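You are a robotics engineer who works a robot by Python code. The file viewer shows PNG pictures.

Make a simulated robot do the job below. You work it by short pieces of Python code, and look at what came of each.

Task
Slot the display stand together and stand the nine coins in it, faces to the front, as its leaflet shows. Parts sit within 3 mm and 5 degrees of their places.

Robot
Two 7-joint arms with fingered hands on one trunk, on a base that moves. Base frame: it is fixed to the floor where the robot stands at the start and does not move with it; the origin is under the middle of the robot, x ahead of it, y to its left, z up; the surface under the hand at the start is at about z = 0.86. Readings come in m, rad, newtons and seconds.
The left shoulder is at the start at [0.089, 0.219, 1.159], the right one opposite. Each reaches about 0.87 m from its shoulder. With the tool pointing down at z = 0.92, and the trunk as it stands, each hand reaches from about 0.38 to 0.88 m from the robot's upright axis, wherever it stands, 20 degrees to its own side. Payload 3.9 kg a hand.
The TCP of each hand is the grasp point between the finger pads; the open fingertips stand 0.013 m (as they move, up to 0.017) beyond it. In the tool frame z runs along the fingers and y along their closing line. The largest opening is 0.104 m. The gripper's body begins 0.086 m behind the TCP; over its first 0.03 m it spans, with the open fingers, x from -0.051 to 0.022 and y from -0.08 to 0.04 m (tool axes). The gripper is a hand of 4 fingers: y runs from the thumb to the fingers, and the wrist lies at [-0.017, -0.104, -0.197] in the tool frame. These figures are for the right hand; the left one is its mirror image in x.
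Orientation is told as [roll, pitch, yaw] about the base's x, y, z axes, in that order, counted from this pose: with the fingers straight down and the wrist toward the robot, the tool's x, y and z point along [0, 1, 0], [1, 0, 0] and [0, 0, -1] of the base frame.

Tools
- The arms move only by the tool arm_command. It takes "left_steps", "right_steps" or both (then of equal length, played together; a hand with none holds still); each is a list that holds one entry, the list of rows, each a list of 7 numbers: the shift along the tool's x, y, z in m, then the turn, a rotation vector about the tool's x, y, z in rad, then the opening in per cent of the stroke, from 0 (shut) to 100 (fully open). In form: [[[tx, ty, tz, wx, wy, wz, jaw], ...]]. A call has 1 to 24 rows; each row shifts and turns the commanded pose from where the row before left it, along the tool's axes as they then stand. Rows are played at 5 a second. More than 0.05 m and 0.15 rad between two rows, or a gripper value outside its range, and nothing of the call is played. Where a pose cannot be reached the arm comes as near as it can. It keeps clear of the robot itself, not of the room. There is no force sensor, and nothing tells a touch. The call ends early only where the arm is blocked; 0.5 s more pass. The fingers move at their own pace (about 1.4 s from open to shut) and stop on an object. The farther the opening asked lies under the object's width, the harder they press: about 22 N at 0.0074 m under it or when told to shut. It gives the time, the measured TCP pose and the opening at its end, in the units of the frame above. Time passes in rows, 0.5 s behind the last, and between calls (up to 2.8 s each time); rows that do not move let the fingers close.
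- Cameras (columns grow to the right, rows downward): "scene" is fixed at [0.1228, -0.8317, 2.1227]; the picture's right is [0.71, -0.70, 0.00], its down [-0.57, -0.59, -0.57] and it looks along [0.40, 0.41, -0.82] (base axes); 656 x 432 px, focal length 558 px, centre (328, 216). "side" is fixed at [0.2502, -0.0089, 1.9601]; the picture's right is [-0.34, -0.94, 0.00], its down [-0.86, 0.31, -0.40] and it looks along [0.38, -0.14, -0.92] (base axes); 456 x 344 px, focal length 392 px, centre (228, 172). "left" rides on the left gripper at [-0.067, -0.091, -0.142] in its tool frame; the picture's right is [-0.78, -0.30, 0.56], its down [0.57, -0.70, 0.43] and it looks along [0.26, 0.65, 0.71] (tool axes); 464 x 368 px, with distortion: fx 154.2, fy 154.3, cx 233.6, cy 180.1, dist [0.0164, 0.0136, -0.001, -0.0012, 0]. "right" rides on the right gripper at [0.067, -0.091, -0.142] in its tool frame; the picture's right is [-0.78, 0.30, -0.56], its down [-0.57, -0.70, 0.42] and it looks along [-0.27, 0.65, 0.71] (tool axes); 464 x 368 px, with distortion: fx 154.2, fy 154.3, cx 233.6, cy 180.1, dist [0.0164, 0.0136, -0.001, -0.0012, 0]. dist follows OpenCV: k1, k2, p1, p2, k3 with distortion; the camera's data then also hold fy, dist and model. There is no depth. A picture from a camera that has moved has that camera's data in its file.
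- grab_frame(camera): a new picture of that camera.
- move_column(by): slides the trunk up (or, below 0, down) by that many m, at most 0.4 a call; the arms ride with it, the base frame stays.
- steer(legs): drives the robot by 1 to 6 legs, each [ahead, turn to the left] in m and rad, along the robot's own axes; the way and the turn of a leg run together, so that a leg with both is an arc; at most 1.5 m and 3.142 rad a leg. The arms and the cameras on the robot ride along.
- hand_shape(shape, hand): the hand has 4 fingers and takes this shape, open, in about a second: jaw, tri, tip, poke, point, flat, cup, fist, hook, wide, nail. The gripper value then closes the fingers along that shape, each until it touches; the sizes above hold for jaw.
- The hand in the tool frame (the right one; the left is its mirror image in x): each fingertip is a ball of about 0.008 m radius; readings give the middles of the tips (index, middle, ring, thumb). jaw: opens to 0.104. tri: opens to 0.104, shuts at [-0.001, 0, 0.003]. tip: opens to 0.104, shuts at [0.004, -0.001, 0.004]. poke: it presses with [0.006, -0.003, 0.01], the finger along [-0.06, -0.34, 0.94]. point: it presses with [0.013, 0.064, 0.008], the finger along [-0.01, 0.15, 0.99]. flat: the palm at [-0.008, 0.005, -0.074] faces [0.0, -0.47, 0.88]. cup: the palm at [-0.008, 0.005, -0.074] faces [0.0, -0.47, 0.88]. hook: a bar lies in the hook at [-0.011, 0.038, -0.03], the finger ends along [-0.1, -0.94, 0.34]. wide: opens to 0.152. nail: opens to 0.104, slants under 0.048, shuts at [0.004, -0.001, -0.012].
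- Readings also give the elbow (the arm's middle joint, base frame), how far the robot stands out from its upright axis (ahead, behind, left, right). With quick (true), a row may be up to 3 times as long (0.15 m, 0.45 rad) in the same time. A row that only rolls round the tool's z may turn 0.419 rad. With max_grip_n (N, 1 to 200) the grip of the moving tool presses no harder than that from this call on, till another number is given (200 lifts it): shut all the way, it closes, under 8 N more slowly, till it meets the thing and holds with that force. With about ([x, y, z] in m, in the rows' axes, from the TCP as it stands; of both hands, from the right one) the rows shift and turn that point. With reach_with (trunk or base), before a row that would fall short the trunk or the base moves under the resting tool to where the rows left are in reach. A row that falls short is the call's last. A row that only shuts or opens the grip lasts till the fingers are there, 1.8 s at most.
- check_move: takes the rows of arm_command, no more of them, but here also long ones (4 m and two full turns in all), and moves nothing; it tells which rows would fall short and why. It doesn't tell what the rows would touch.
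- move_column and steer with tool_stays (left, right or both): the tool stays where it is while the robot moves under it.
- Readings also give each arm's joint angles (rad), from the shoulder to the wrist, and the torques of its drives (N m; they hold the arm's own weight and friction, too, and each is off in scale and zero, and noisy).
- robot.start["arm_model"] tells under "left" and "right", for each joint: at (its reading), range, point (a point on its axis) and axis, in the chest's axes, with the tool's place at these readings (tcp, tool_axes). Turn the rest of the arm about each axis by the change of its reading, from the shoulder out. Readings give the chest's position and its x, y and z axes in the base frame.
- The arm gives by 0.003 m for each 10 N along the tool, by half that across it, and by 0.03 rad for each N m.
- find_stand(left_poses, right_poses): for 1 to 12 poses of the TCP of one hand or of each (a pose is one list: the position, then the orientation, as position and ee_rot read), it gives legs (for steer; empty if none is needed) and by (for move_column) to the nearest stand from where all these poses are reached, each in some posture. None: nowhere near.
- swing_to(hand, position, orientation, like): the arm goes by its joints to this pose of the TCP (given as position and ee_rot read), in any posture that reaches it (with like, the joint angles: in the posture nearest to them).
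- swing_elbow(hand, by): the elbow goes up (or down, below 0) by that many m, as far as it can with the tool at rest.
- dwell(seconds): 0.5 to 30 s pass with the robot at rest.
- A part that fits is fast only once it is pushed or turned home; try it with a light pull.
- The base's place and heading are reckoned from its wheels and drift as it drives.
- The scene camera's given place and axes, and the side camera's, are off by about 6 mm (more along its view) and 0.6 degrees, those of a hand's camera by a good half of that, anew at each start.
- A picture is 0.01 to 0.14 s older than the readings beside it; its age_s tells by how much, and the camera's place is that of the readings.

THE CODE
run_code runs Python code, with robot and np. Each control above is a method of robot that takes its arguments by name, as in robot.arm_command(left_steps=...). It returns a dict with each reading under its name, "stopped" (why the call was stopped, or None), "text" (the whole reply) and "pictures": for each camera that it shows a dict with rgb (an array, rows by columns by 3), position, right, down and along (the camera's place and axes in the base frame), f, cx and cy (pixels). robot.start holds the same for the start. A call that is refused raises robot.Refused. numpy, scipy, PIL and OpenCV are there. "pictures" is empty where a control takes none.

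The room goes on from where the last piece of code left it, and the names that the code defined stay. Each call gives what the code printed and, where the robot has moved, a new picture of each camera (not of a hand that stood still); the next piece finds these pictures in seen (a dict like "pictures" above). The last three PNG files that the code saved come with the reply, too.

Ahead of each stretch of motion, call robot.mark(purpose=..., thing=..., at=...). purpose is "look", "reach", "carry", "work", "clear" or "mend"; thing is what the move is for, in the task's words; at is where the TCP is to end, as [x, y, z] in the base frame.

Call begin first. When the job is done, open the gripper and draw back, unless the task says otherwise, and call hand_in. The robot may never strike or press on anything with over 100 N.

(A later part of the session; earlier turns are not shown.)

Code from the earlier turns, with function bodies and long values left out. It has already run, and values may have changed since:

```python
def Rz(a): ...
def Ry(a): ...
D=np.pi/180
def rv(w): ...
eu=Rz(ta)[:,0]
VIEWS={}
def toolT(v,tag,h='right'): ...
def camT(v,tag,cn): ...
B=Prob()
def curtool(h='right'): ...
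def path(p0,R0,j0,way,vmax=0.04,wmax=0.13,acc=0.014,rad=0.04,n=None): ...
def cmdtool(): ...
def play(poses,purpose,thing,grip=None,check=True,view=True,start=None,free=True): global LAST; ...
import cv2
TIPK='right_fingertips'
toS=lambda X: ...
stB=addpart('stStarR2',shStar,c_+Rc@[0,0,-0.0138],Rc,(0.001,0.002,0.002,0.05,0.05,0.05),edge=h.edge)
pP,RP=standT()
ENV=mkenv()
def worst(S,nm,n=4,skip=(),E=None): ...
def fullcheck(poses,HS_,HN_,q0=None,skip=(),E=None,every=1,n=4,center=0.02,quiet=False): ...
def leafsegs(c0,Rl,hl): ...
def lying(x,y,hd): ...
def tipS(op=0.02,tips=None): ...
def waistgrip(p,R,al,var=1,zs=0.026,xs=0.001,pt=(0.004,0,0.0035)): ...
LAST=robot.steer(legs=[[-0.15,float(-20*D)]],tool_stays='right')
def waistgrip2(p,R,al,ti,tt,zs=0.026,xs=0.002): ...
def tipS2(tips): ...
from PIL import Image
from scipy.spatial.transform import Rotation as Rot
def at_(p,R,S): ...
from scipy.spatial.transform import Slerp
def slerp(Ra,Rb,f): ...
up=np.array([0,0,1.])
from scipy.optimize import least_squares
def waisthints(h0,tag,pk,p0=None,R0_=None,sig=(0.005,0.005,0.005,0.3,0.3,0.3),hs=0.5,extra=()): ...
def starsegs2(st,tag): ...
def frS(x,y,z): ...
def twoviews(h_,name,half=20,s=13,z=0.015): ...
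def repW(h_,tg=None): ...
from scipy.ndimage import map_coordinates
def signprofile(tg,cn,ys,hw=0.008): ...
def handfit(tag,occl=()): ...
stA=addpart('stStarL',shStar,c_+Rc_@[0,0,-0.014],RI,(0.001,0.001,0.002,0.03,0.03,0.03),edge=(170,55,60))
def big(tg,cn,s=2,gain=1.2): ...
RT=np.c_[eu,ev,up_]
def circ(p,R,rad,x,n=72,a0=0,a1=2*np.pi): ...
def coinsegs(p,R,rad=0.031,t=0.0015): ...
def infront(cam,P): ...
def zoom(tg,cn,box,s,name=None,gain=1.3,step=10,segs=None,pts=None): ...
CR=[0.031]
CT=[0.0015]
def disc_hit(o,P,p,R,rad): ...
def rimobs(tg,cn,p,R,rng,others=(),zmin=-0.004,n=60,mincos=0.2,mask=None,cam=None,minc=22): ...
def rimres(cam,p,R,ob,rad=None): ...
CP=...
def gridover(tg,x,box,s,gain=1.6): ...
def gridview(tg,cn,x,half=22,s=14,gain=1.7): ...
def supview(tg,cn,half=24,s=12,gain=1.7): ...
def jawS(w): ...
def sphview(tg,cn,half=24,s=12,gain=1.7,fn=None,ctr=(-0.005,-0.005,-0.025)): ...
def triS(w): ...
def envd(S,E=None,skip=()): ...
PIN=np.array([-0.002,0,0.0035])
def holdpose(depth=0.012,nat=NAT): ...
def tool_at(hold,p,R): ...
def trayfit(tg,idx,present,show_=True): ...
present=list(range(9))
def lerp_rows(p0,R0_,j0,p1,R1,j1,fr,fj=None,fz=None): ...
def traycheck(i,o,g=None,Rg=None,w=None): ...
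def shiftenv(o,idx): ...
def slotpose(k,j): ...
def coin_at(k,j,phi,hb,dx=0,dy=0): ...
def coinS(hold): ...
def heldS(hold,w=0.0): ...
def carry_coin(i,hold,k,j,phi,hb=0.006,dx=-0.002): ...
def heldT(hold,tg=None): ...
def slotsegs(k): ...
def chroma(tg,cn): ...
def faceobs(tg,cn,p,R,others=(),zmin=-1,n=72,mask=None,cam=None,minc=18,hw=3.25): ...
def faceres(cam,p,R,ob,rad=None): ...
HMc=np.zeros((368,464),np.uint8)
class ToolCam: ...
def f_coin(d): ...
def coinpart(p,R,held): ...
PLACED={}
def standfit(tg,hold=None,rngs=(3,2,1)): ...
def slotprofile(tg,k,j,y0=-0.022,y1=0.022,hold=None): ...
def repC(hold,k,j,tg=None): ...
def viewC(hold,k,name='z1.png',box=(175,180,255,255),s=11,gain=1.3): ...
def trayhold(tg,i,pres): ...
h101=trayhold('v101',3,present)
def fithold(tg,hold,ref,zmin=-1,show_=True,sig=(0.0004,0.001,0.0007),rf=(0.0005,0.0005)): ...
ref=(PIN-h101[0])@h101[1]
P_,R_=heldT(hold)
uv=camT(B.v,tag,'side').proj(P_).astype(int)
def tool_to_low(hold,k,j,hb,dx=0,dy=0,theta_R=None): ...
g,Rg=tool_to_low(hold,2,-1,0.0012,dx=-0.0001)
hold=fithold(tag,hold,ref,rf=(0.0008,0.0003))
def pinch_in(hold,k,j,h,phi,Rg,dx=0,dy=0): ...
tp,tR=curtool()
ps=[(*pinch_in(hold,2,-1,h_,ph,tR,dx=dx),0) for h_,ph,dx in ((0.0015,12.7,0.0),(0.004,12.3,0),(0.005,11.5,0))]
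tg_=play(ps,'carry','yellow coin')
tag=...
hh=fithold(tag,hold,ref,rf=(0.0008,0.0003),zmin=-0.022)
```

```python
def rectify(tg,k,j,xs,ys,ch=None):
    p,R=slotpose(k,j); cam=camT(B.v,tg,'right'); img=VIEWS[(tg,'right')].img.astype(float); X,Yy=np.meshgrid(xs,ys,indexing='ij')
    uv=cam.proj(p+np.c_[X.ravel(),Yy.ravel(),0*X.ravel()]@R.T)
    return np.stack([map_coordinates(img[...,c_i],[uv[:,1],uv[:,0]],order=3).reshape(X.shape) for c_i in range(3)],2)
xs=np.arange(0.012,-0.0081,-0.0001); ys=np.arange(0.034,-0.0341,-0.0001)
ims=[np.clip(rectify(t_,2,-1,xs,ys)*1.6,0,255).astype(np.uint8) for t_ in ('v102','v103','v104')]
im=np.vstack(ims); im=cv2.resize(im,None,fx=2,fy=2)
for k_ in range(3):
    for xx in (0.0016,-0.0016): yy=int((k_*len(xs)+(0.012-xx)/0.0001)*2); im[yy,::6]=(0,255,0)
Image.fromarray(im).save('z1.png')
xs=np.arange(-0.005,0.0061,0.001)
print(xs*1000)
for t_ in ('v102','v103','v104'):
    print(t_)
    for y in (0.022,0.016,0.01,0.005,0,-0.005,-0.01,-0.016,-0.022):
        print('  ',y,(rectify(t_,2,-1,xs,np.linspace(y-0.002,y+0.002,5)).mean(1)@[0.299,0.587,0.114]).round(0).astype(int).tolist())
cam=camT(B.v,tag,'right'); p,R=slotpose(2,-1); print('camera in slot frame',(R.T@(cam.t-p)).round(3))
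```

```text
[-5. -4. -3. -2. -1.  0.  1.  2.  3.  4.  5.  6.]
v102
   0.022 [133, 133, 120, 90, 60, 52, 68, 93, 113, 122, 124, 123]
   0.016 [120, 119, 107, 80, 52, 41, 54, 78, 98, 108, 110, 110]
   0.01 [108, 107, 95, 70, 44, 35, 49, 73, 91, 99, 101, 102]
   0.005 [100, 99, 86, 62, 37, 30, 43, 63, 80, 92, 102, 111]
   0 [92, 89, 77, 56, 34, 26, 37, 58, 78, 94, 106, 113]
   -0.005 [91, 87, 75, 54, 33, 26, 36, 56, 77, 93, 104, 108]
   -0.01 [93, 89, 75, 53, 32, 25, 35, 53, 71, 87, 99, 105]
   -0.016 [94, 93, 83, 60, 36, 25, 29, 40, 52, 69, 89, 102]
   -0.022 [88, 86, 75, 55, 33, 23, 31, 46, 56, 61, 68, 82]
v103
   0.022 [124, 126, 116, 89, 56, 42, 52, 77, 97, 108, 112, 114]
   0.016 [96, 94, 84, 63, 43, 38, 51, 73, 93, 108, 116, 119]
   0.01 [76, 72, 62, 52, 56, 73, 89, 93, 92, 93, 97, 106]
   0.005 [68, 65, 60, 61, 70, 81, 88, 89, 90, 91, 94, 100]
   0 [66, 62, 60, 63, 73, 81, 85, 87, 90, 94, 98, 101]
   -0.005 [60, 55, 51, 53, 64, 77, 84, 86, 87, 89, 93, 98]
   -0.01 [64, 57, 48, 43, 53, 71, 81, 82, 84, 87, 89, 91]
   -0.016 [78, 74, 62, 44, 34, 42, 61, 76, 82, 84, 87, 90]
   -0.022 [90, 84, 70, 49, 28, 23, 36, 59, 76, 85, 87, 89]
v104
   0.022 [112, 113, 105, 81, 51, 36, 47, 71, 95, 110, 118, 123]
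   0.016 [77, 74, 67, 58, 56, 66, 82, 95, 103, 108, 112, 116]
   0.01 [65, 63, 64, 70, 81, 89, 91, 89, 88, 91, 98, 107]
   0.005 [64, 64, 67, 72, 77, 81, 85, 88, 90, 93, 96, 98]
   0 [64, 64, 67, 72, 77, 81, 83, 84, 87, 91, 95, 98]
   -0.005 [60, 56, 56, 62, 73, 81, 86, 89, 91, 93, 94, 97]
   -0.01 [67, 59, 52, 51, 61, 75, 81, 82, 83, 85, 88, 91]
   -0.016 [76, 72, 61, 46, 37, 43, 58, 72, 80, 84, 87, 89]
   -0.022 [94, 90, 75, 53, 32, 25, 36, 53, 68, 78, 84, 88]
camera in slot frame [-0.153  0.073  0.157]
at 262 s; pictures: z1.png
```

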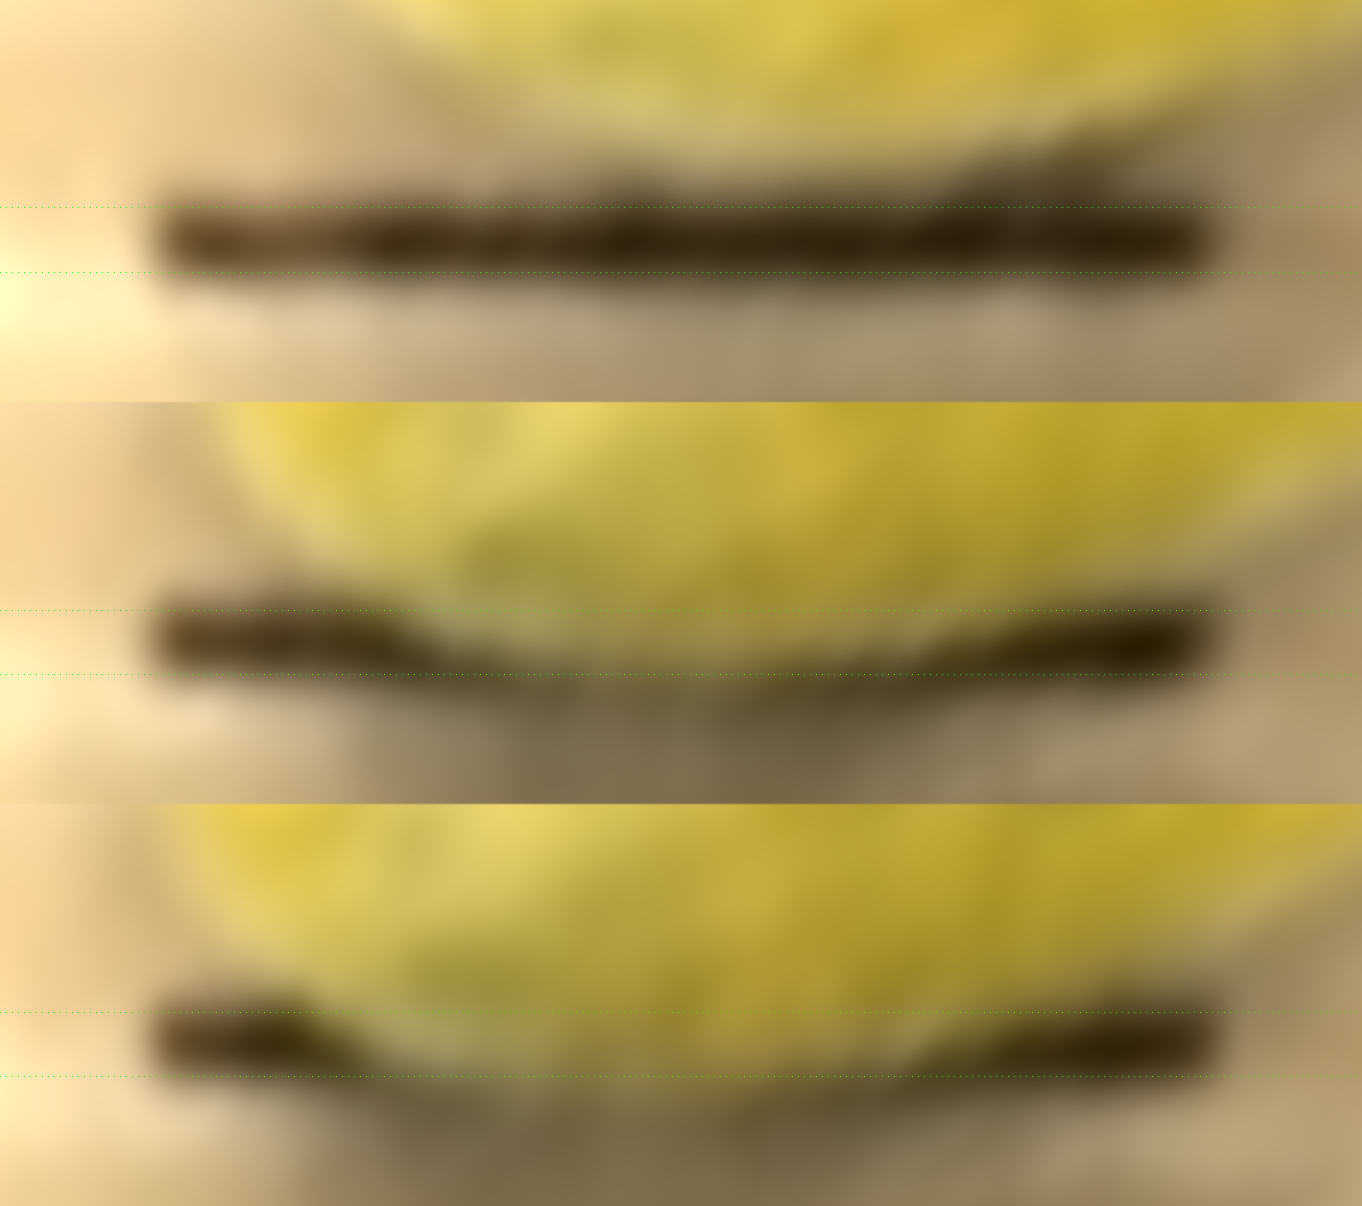

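```python
pc,Rc=cmdtool(); ps_,Rs_=slotpose(2,-1)
ps=[(pc+Rs_@np.array(v_)/1000,Rc,0) for v_ in ((-0.3,-0.3,4.6),(-0.5,-0.4,4.6),(-0.5,-0.4,2.2),(0.0,-0.4,-0.2),(0.6,-0.4,-1.0))]
tg_=play(ps,'carry','yellow coin',start=(pc,Rc))
if tg_: tag=tg_
standfit(tag,hold); repC(hold,2,-1)
hh=fithold(tag,hold,ref,rf=(0.0008,0.0003),zmin=-0.022); repC(hh,2,-1)
viewC(hh,2)
def rectview(tg,k,j,name='z2.png'):
    xs=np.arange(0.012,-0.0081,-0.0001); ys=np.arange(0.034,-0.0341,-0.0001); im=cv2.resize(np.clip(rectify(tg,k,j,xs,ys)*1.6,0,255).astype(np.uint8),None,fx=2,fy=2)
    for xx in (0.0017,-0.0017): im[int((0.012-xx)/0.0001*2),::6]=(0,255,0)
    Image.fromarray(im).save(name)
rectview(tag,2,-1)
```

```text
t 263.4 stopped None pos [0.6718, -0.606, 1.0365] rpy [ -0.2 -19.8  -9.5] w 0.0 
 q [-0.258, 1.37, 0.194, 1.745, 0.894, -0.641, 0.586] elbow [0.1564, -0.5703, 1.1728] chest z 1.2247 
 tau [7.74, 9.96, 11.96, 1.48, -1.54, 0.67, 0.07] 
 tips [[0.0068, 0.0053, 0.0039], [-0.0106, 0.0055, 0.0044], [-0.0301, -0.0044, -0.0647], [0.0003, -0.0084, 0.0022]]
["right joints allow a turn about the tool's z of: [2.793, -0.175]"]
v105 5 rows; off goal mm [1.95 0.46 0.24] deg [0.12 0.11 0.37]
d_v105right [-1.56 -0.44 -0.68  4.16  4.02 -3.98] sd [0.03 0.04 0.04 0.36 0.3  0.13]
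lowest point in slot frame [ 1.23 -0.46 -6.43] x at mouth -0.22 lean 12.7 yaw 0.1
hold [-1.5 -2.2 23.9] pitch 5.8 yaw -0.2 depth 11.1 side -0.4 off 0.1 border 0.81 n 13 27 rms 0.54 sd [0.5 0.3 0.5 1.  1.  0.3]
lowest point in slot frame [ 2.22  0.22 -6.37] x at mouth 0.65 lean 13.8 yaw 0.1
at 263 s; pictures: scene, right, side, z1.png, z2.png
```

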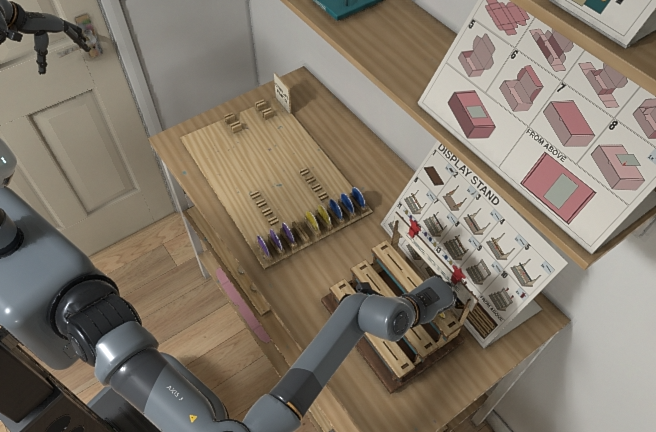

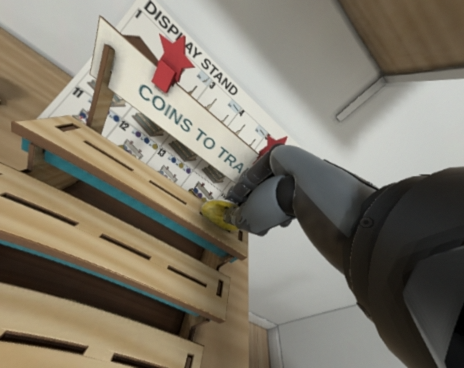

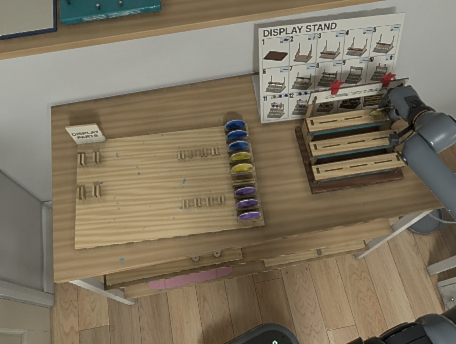

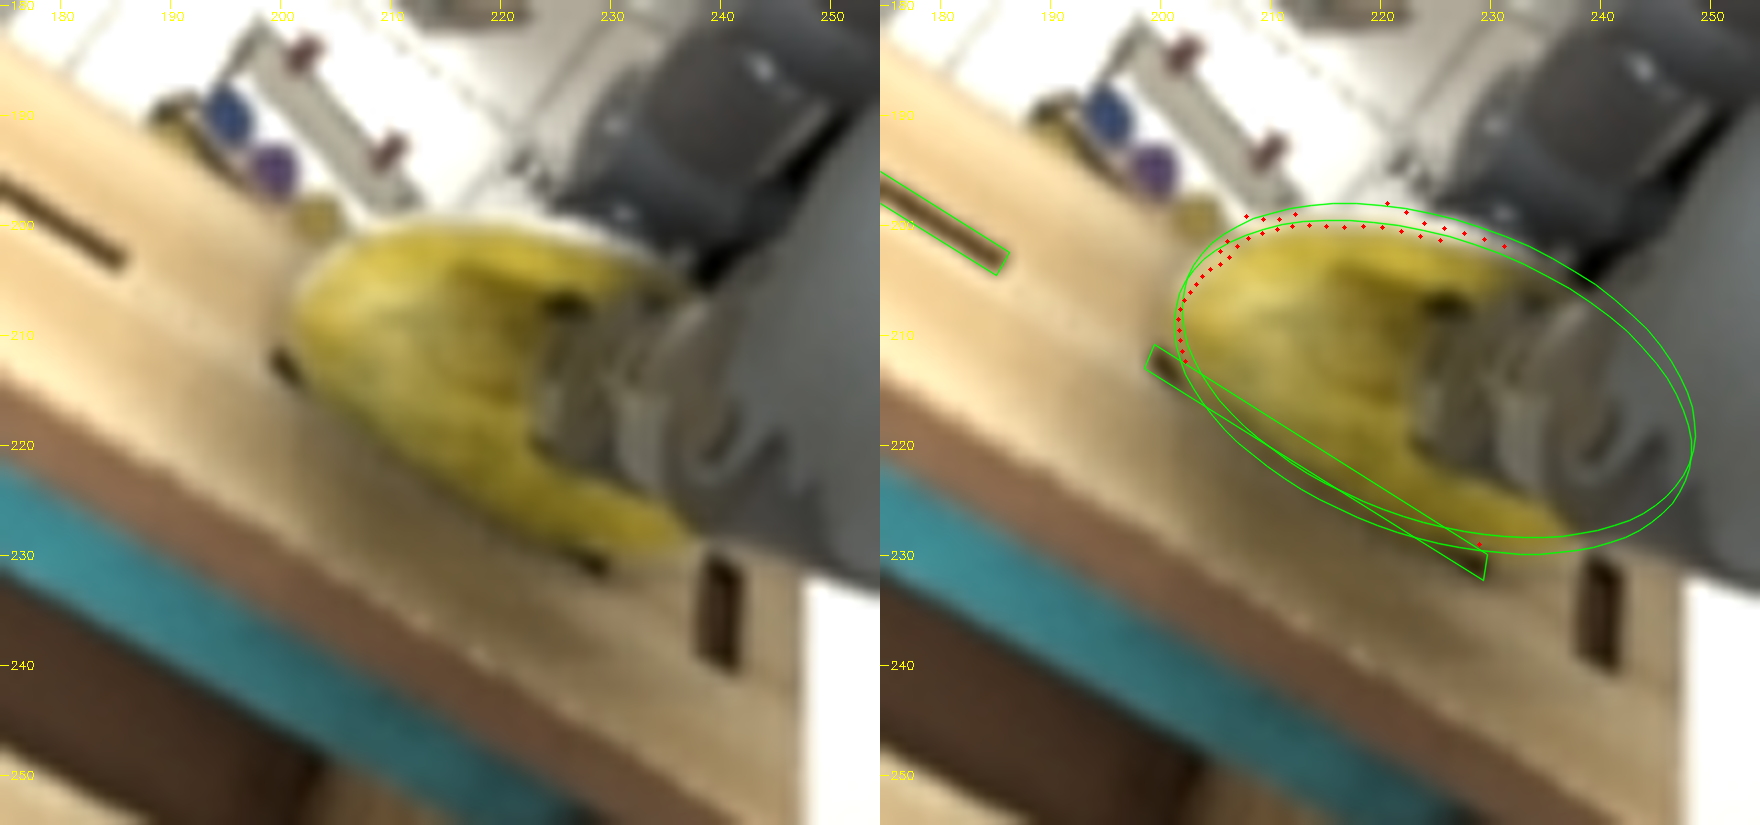

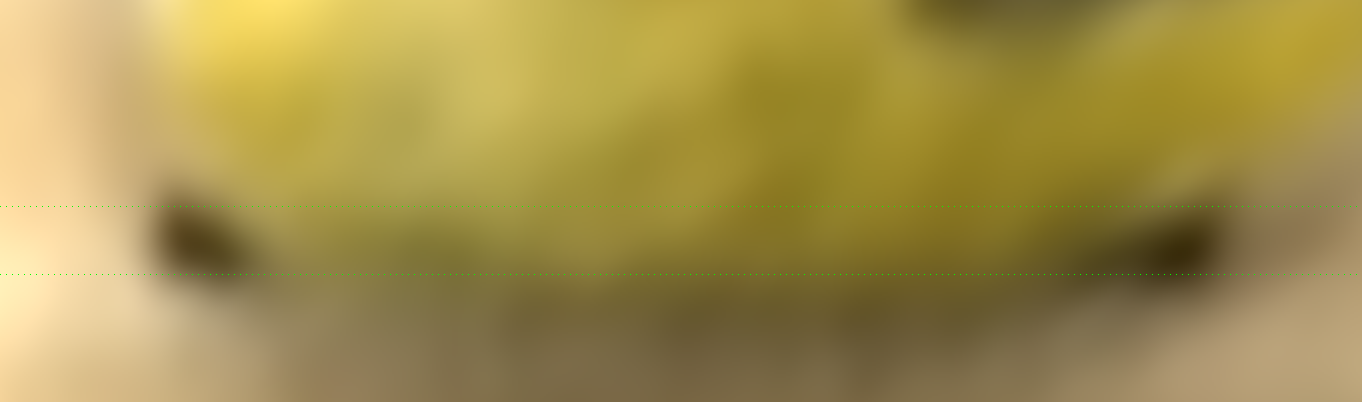

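```python
tp,tR=curtool()
ps=[(*pinch_in(hold,2,-1,h_,ph,tR,dx=0.0005),0) for h_,ph in ((0.008,8.5),(0.011,5.0),(0.0135,3.5),(0.0148,3.2))]
for q in ps: print((RP.T@(q[0]-tp)*1000).round(2),worst(at_(q[0],q[1],triS(0)[0]),triS(0)[1],3))
print('open 9',worst(at_(ps[-1][0],tR,triS(0.009)[0]),triS(0)[1],4))
tg_=play(ps,'carry','yellow coin')
if tg_: tag=tg_
standfit(tag,hold); repC(hold,2,-1)
def fitplaced(tg,k,j,p0=None,R0_=None,mask=None,show_=True,others=()):
    """a coin standing in its slot: lean, depth, side from the hand picture"""
    p,R=slotpose(k,j); cam=camT(B.v,tg,'right'); x=np.array([3*D,0.0146,0,0]) if p0 is None else np.array(p0); mask=HMc if mask is None else mask
    def pose(x): Rc=R@Ry(-x[0]); return p+R@[x[3],x[2],-0.0065]+Rc[:,2]*(CR[0]+0.0065-x[1]),Rc
    for rng in (3,1.5,1.5):
        ro=rimobs(tg,'right',*pose(x),rng,others,zmin=-0.01,n=90,mask=mask,cam=cam,minc=15); fo=faceobs(tg,'right',*pose(x),others,zmin=-0.008,mask=mask,cam=cam,n=90)
        res=least_squares(lambda x:np.r_[rimres(cam,*pose(x),ro)/0.5 if ro else [],faceres(cam,*pose(x),fo,CR[0]-0.0006)/1.2 if fo else [],(x-[0,0.0146,0,0])/[0.3,0.003,0.002,0.0004]],x,loss='soft_l1',x_scale=[0.02,1e-3,1e-3,1e-3]); x=res.x
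    if show_: print('in slot',(k,j),'lean %.1f depth %.1f side %.1f x %.1f'%tuple(x*[1/D,1e3,1e3,1e3]),'n',len(ro),len(fo),'sd',(np.sqrt(np.diag(np.linalg.inv(res.jac.T@res.jac)))*[1/D,1e3,1e3,1e3]).round(1))
    fithold.obs=(ro,fo); return pose(x)
P_,R_=fitplaced(tag,2,-1); tp,tR=curtool(); viewC((tR.T@(P_-tp),tR.T@R_),2); rectview(tag,2,-1)
```

```text
[ 3.6   0.47 -0.84] middle-clipR 5; middle-sign 11; index-clipR 15
[ 6.64  0.47 -3.5 ] middle-clipR 3; middle-sign 8; index-clipR 12
[ 7.93  0.46 -5.91] middle-clipR 3; middle-sign 6; index-clipR 12
[ 8.2   0.46 -7.19] middle-clipR 4; middle-sign 6; index-clipR 12
open 9 middle-clipR 0; middle-sign 2; index-clipR 9; middle-starR 10
t 264.4 stopped None pos [0.6805, -0.6063, 1.0319] rpy [ -0.2 -19.8  -9.5] w 0.0 
 q [-0.202, 1.368, 0.138, 1.712, 0.89, -0.63, 0.583] elbow [0.1658, -0.5658, 1.1714] chest z 1.2258 
 tau [6.6, 9.42, 10.87, 1.21, -1.16, 0.42, -0.03] 
 tips [[0.0068, 0.0053, 0.0039], [-0.0106, 0.0055, 0.0044], [-0.0301, -0.0044, -0.0647], [0.0003, -0.0084, 0.0022]]
["right joints allow a turn about the tool's z of: [2.094, -0.175]"]
v106 4 rows; off goal mm [1.59 2.73 2.87] deg [-0.28 -0.11 -0.05]
d_v106right [-1.48 -0.24 -1.3   0.14  2.16 -2.67] sd [0.03 0.03 0.04 0.35 0.3  0.14]
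lowest point in slot frame [  9.03   0.65 -10.49] x at mouth 6.63 lean 12.9 yaw 0.1
in slot (2, -1) lean 0.1 depth 14.0 side 0.5 x 0.0 n 11 20 sd [3.6 2.8 0.5 0.4]
at 264 s; pictures: scene, right, side, z1.png, z2.png
```

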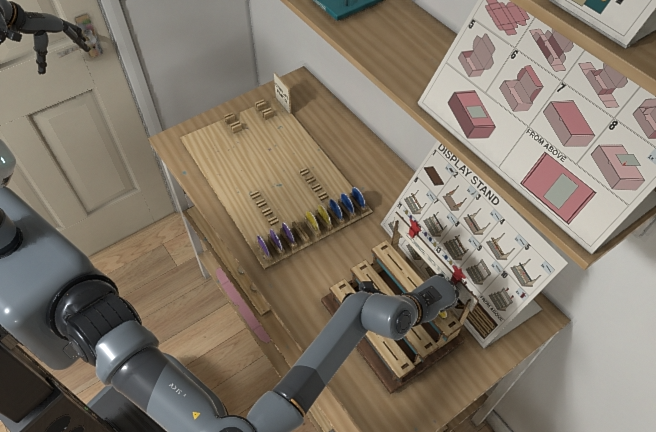

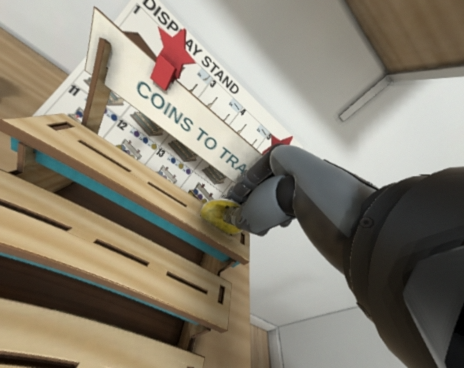

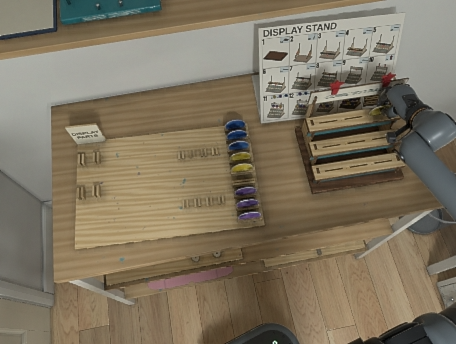

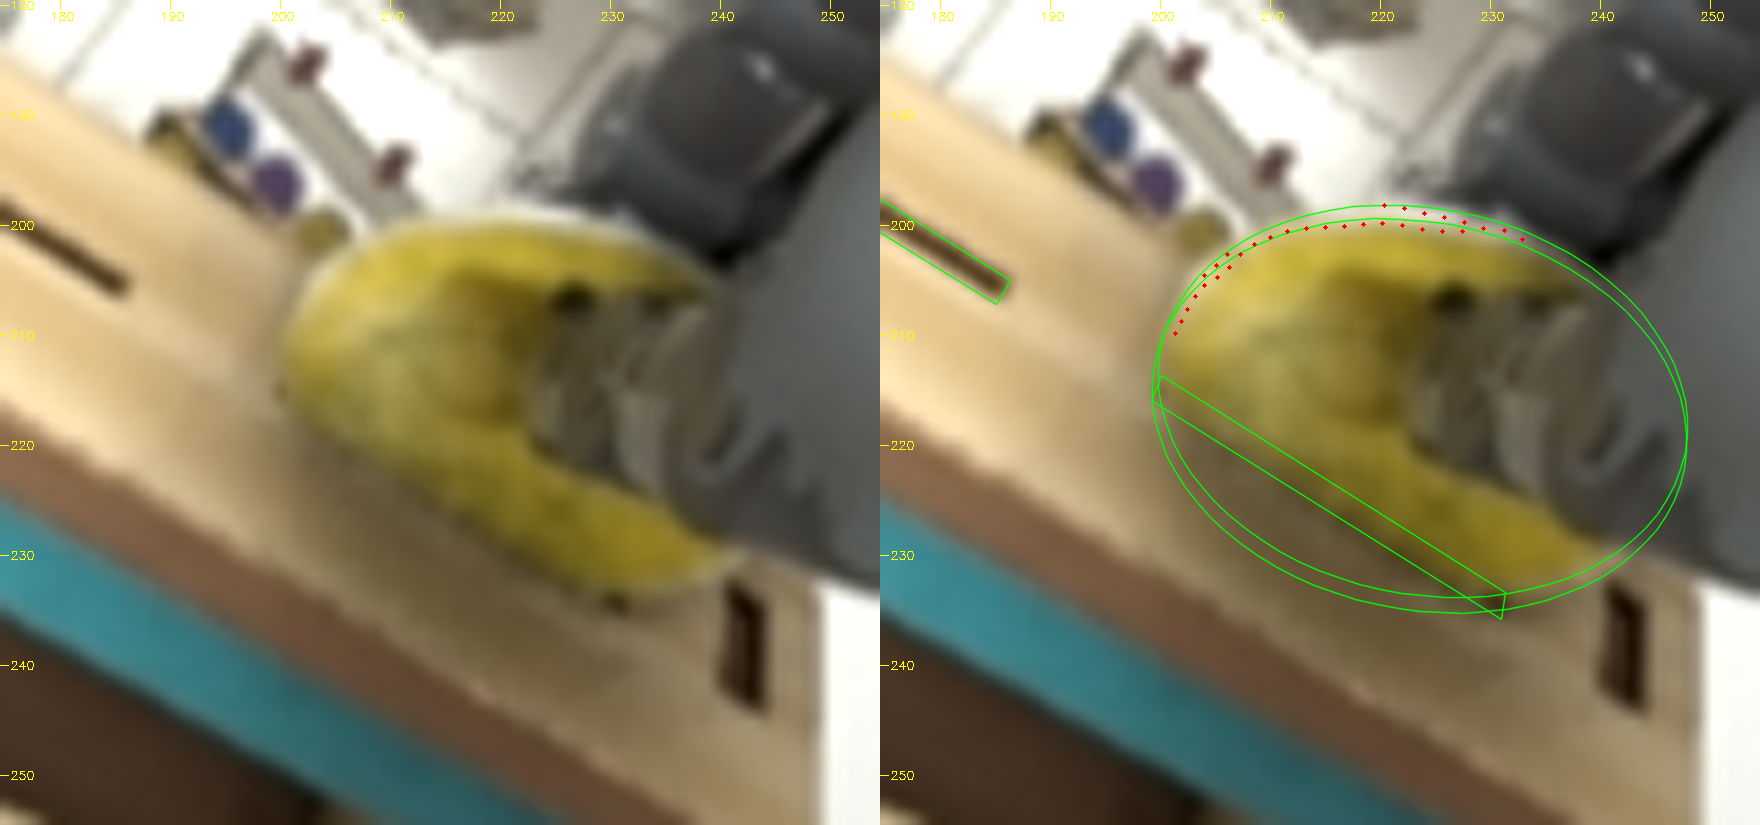

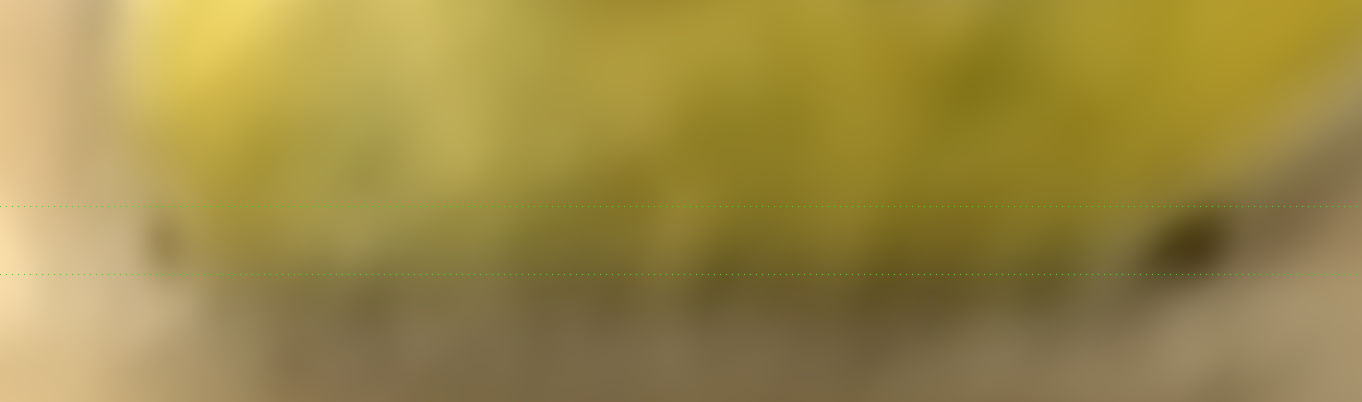

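```python
pc,Rc=cmdtool()
tg_=play([(pc,Rc,7.0)],'clear','yellow coin',start=(pc,Rc))
if tg_: tag=tg_
standfit(tag,hold)
P_,R_=fitplaced(tag,2,-1); tp,tR=curtool(); viewC((tR.T@(P_-tp),tR.T@R_),2); rectview(tag,2,-1)
tips_=np.array(LAST[TIPK]); print('tips in coin',((tp+tips_[[0,1,3]]@tR.T-P_)@R_*1000).round(1).tolist())
print(worst(at_(tp,tR,triS(0.007)[0]),triS(0)[1],4))
```

```text
t 265.9 stopped None pos [0.68, -0.6086, 1.0293] rpy [ -0.2 -19.8  -9.5] w 0.0072 
 q [-0.202, 1.367, 0.134, 1.71, 0.887, -0.628, 0.583] elbow [0.1628, -0.5731, 1.1671] chest z 1.2265 
 tau [7.71, 10.01, 12.1, 1.53, -1.38, 0.6, 0.0] 
 tips [[0.0078, 0.0117, 0.0048], [-0.0107, 0.0106, 0.0042], [-0.0289, -0.006, -0.0555], [-0.0007, -0.0135, 0.0032]]
["right joints allow a turn about the tool's z of: [2.094, -0.175]"]
v107 1 rows; off goal mm [1.84 0.87 1.54] deg [ 0.05 -0.01  0.37]
d_v107right [-1.62 -0.09  0.1   3.89  5.02 -3.23] sd [0.03 0.03 0.04 0.34 0.3  0.14]
in slot (2, -1) lean 0.6 depth 13.6 side 0.7 x 0.0 n 13 22 sd [3.7 2.9 0.5 0.4]
tips in coin [[10.2, 9.1, 22.4], [9.1, -9.4, 22.5], [-14.1, 0.5, 15.6]]
middle-clipR 0; middle-sign 3; index-clipR 9; middle-starR 10
at 266 s; pictures: scene, right, side, z1.png, z2.png
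```

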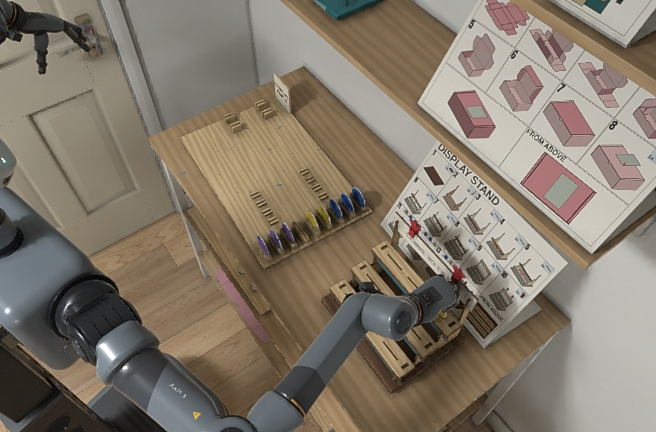

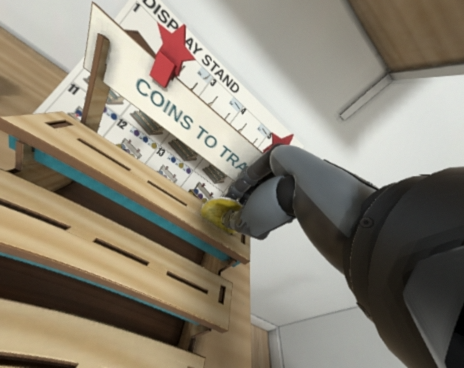

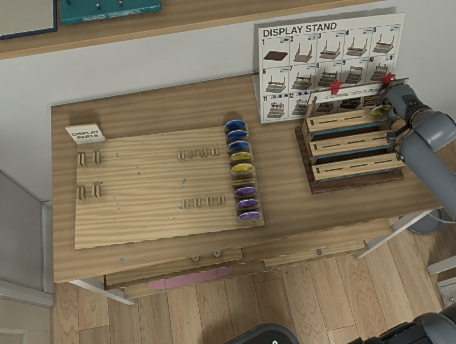

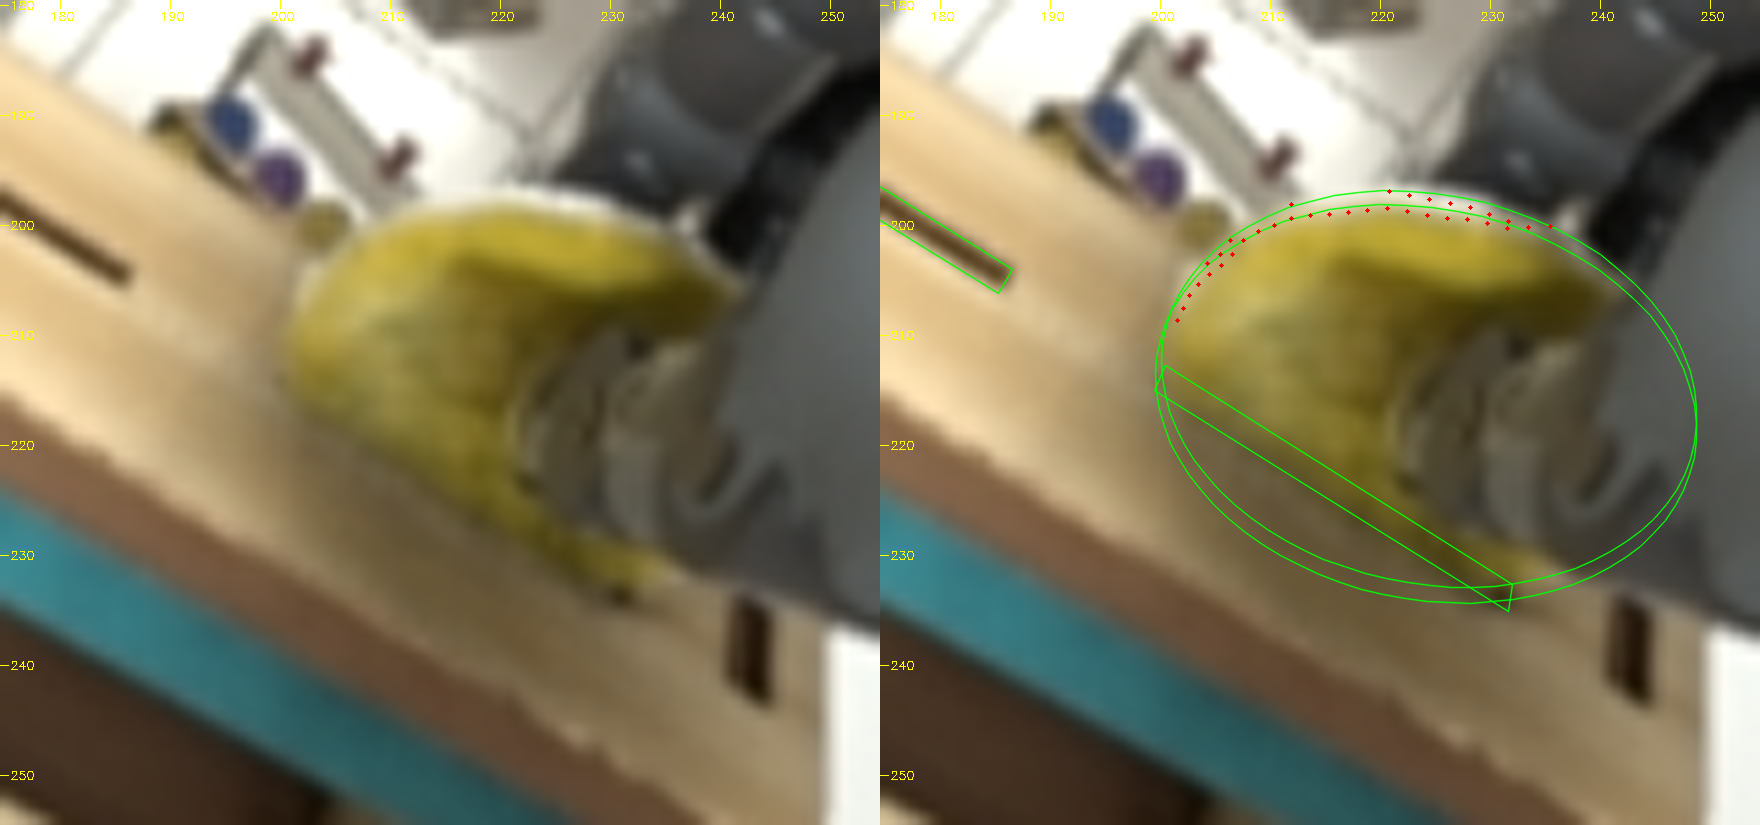

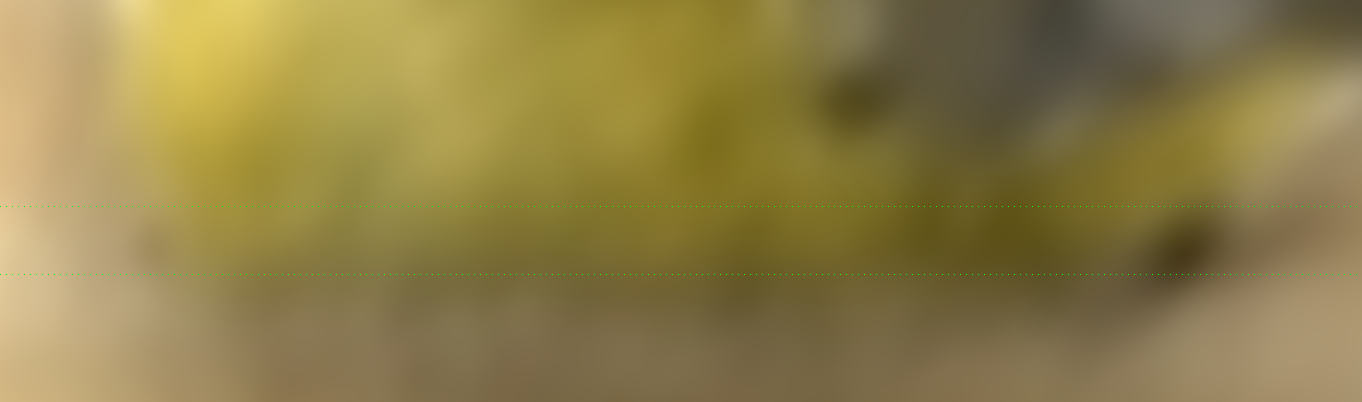

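```python
def place_done(k,j,i):
    p,R=slotpose(k,j); Pc=p+up*(CR[0]-0.0125); PLACED[k,j]=(i,(Pc,R),coinpart(Pc,R,False)); ENV['placed%d%d'%(k,j)]=(Pc,R,np.array([0.0012,0.0317]))
OT=np.array(RT@[0.0037,0.0004,-0.0003])
def graspplan(i,o,depth=0.012,du=0.0,th=7):
    g,Rg=tool_at(holdpose(depth,th),CP[i][0]+o+eu*du,RT); return g,Rg
def retreat(k,dlean,jaw):
    tp,tR=cmdtool(); p,R=slotpose(k,0); c0=tp+tR@PIN; pre=[]
    for dz,f,dx,dy in ((0.005,0.4,0,0),(0.014,0.8,0,0),(0.026,1,0,0.002)):
        Rn=rv(-R[:,1]*dlean*f*D)@tR; pre.append((c0+R@[dx,dy,dz]-Rn@PIN,Rn,jaw))
    return pre,(tp,tR)
def reach_coin(i,k,dlean,jaw,jaw2=9.5,**kw):
    pre,st=retreat(k,dlean,jaw); g,Rg=graspplan(i,OT,**kw); g=g+up*0.024; p0,R0_,_=pre[-1]; s0=toS(p0)*1000; gs=toS(g)*1000; mid=Slerp([0,1],Rot.from_matrix([R0_,Rg]))
    zc=max(s0[2]+14,gs[2]+30)
    way=[(frS(s0[0]-14,s0[1]+22,s0[2]+14),R0_,jaw2),(frS(min(s0[0]-22,(s0[0]+gs[0])/2),max(175,s0[1]+70),zc-8),mid(0.6).as_matrix(),jaw2),(g+up*0.03,Rg,jaw2),(g,Rg,jaw2)]
    return pre+path(p0,R0_,jaw,way,vmax=0.048,acc=0.018,rad=[0.015,0.06,0.025,0]),st
place_done(2,-1,3)
ps,st_=reach_coin(2,2,8,7.0,du=0.001); print(len(ps))
q_=fullcheck(ps,*triS(0.008))
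```

```text
16
0 e 0.000 m 0.77 [-0.24  1.3   0.18  1.74  0.79 -0.61  0.61] middle-placed2-1 -0; index-placed2-1 -0; middle-clipR 0; thumb-placed2-1 4
1 e 0.000 m 0.75 [-0.25  1.25  0.23  1.76  0.73 -0.59  0.61] middle-placed2-1 2; index-placed2-1 2; middle-clipR 3; thumb-placed2-1 4
2 e 0.000 m 0.73 [-0.25  1.22  0.26  1.78  0.71 -0.6   0.6 ] middle-clipR 4; thumb-placed2-1 6; middle-starR 9; index-clipR 10
3 e 0.000 m 0.69 [-0.26  1.2   0.28  1.82  0.69 -0.64  0.6 ] middle-clipR 9; middle-starR 14; thumb-placed2-1 15; middle-sign 15
4 e 0.000 m 0.61 [-0.25  1.16  0.3   1.91  0.64 -0.73  0.64] middle-clipR 23; middle-starR 25; middle-sign 26; middle-placed2-1 29
5 e 0.000 m 0.51 [-0.2   1.15  0.24  2.    0.57 -0.85  0.72] middle-sign 35
6 e 0.000 m 0.44 [-0.14  1.15  0.15  2.07  0.52 -0.97  0.82] 
7 e 0.000 m 0.38 [-0.05  1.18  0.04  2.13  0.48 -1.09  0.92] 
8 e 0.000 m 0.33 [ 0.07  1.2  -0.1   2.18  0.47 -1.2   1.02] 
9 e 0.000 m 0.30 [ 0.19  1.2  -0.25  2.21  0.45 -1.29  1.11] 
10 e 0.000 m 0.29 [ 0.31  1.16 -0.41  2.23  0.41 -1.38  1.19] 
11 e 0.000 m 0.29 [ 0.4   1.11 -0.56  2.23  0.37 -1.45  1.27] 
12 e 0.000 m 0.31 [ 0.49  1.03 -0.69  2.21  0.33 -1.52  1.33] 
13 e 0.000 m 0.34 [ 0.57  0.95 -0.82  2.17  0.3  -1.57  1.4 ] thumb-coin2 37
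14 e 0.000 m 0.38 [ 0.58  0.93 -0.88  2.14  0.27 -1.55  1.44] thumb-coin2 15; middle-coin2 21; index-coin2 21; thumb-coin1 28
15 e 0.000 m 0.39 [ 0.58  0.94 -0.91  2.12  0.25 -1.52  1.46] thumb-coin2 4; middle-coin2 12; index-coin2 12; thumb-coin1 21
at 266 s; pictures: none, as the robot has not moved
```

```python
def retreat(k,dlean,jaw):
    tp,tR=cmdtool(); p,R=slotpose(k,0); c0=tp+tR@PIN; pre=[]
    for dz,f,dx,dy in ((0.003,0.6,0,0),(0.012,1.0,-0.0003,0),(0.026,1.1,-0.0008,0.002)):
        Rn=rv(-R[:,1]*dlean*f*D)@tR; pre.append((c0+R@[dx,dy,dz]-Rn@PIN,Rn,jaw))
    return pre,(tp,tR)
ps,st_=reach_coin(2,2,8,7.0,du=0.001)
for q in ps[:4]: print(worst(at_(q[0],q[1],triS(0.008)[0]),triS(0)[1],4))
tg_=play(ps,'reach','purple coin',start=st_)
if tg_: tag=tg_
o_=trayfit(tag,[j for j in present if abs(j-2)<=3],present); traycheck(2,o_)
def fixedview(name='z1.png',s=7,segs=True):
    sg_=sum([coinsegs(*v[1],CR[0],CT[0]) for v in PLACED.values()],[])+starsegs2(stA,tag)+starsegs2(stB,tag)
    Image.fromarray(np.hstack([np.vstack([zoom(tag,cn,box,s,gain=1.2,segs=q) for q in (None,sg_)]) for cn,box in (('scene',(345,210,480,350)),('side',(295,60,420,200)))])).save(name)
fixedview(s=6)
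zoom(tag,'right',(160,150,290,290),7,'z2.png',segs=sum([coinsegs(CP[i][0]+o_,CP[i][1],CR[0],0.0012) for i in present],[]))
```

```text
middle-placed2-1 -0; index-placed2-1 -0; middle-clipR 1; thumb-placed2-1 4
middle-placed2-1 0; index-placed2-1 1; thumb-placed2-1 4; middle-clipR 4
middle-clipR 5; thumb-placed2-1 7; middle-starR 10; index-clipR 11
middle-clipR 10; middle-starR 15; thumb-placed2-1 16; middle-placed2-1 16
t 269.6 stopped None pos [0.6237, -0.1798, 0.9446] rpy [  0.   -6.9 -12.1] w 0.0085 
 q [0.504, 0.848, -0.813, 2.103, 0.199, -1.55, 1.363] elbow [0.3071, -0.4567, 1.0573] chest z 1.2222 
 tau [12.1, 3.11, 8.8, 5.3, -2.02, 0.14, 0.02] 
 tips [[0.0079, 0.012, 0.0047], [-0.0118, 0.014, 0.0041], [-0.0303, -0.0081, -0.0538], [0.0002, -0.0134, 0.0032]]
["right joints allow a turn about the tool's z of: [0.698, -4.363]"]
v108 16 rows; off goal mm [2.1  1.84 0.72] deg [0.12 0.09 0.16]
coins seen shifted (u,v,z) mm [ 3.01  1.14 -0.86] n {0: 23, 1: 23, 2: 9, 4: 6, 5: 9} rms 0.40
tips against the coin (u,v,z over its top) mm [[15.7, 11.1, 12.8], [17.6, -8.6, 13.6], [-9.7, 3.4, 11.2]]
at 270 s; pictures: scene, right, side, z1.png, z2.png
```

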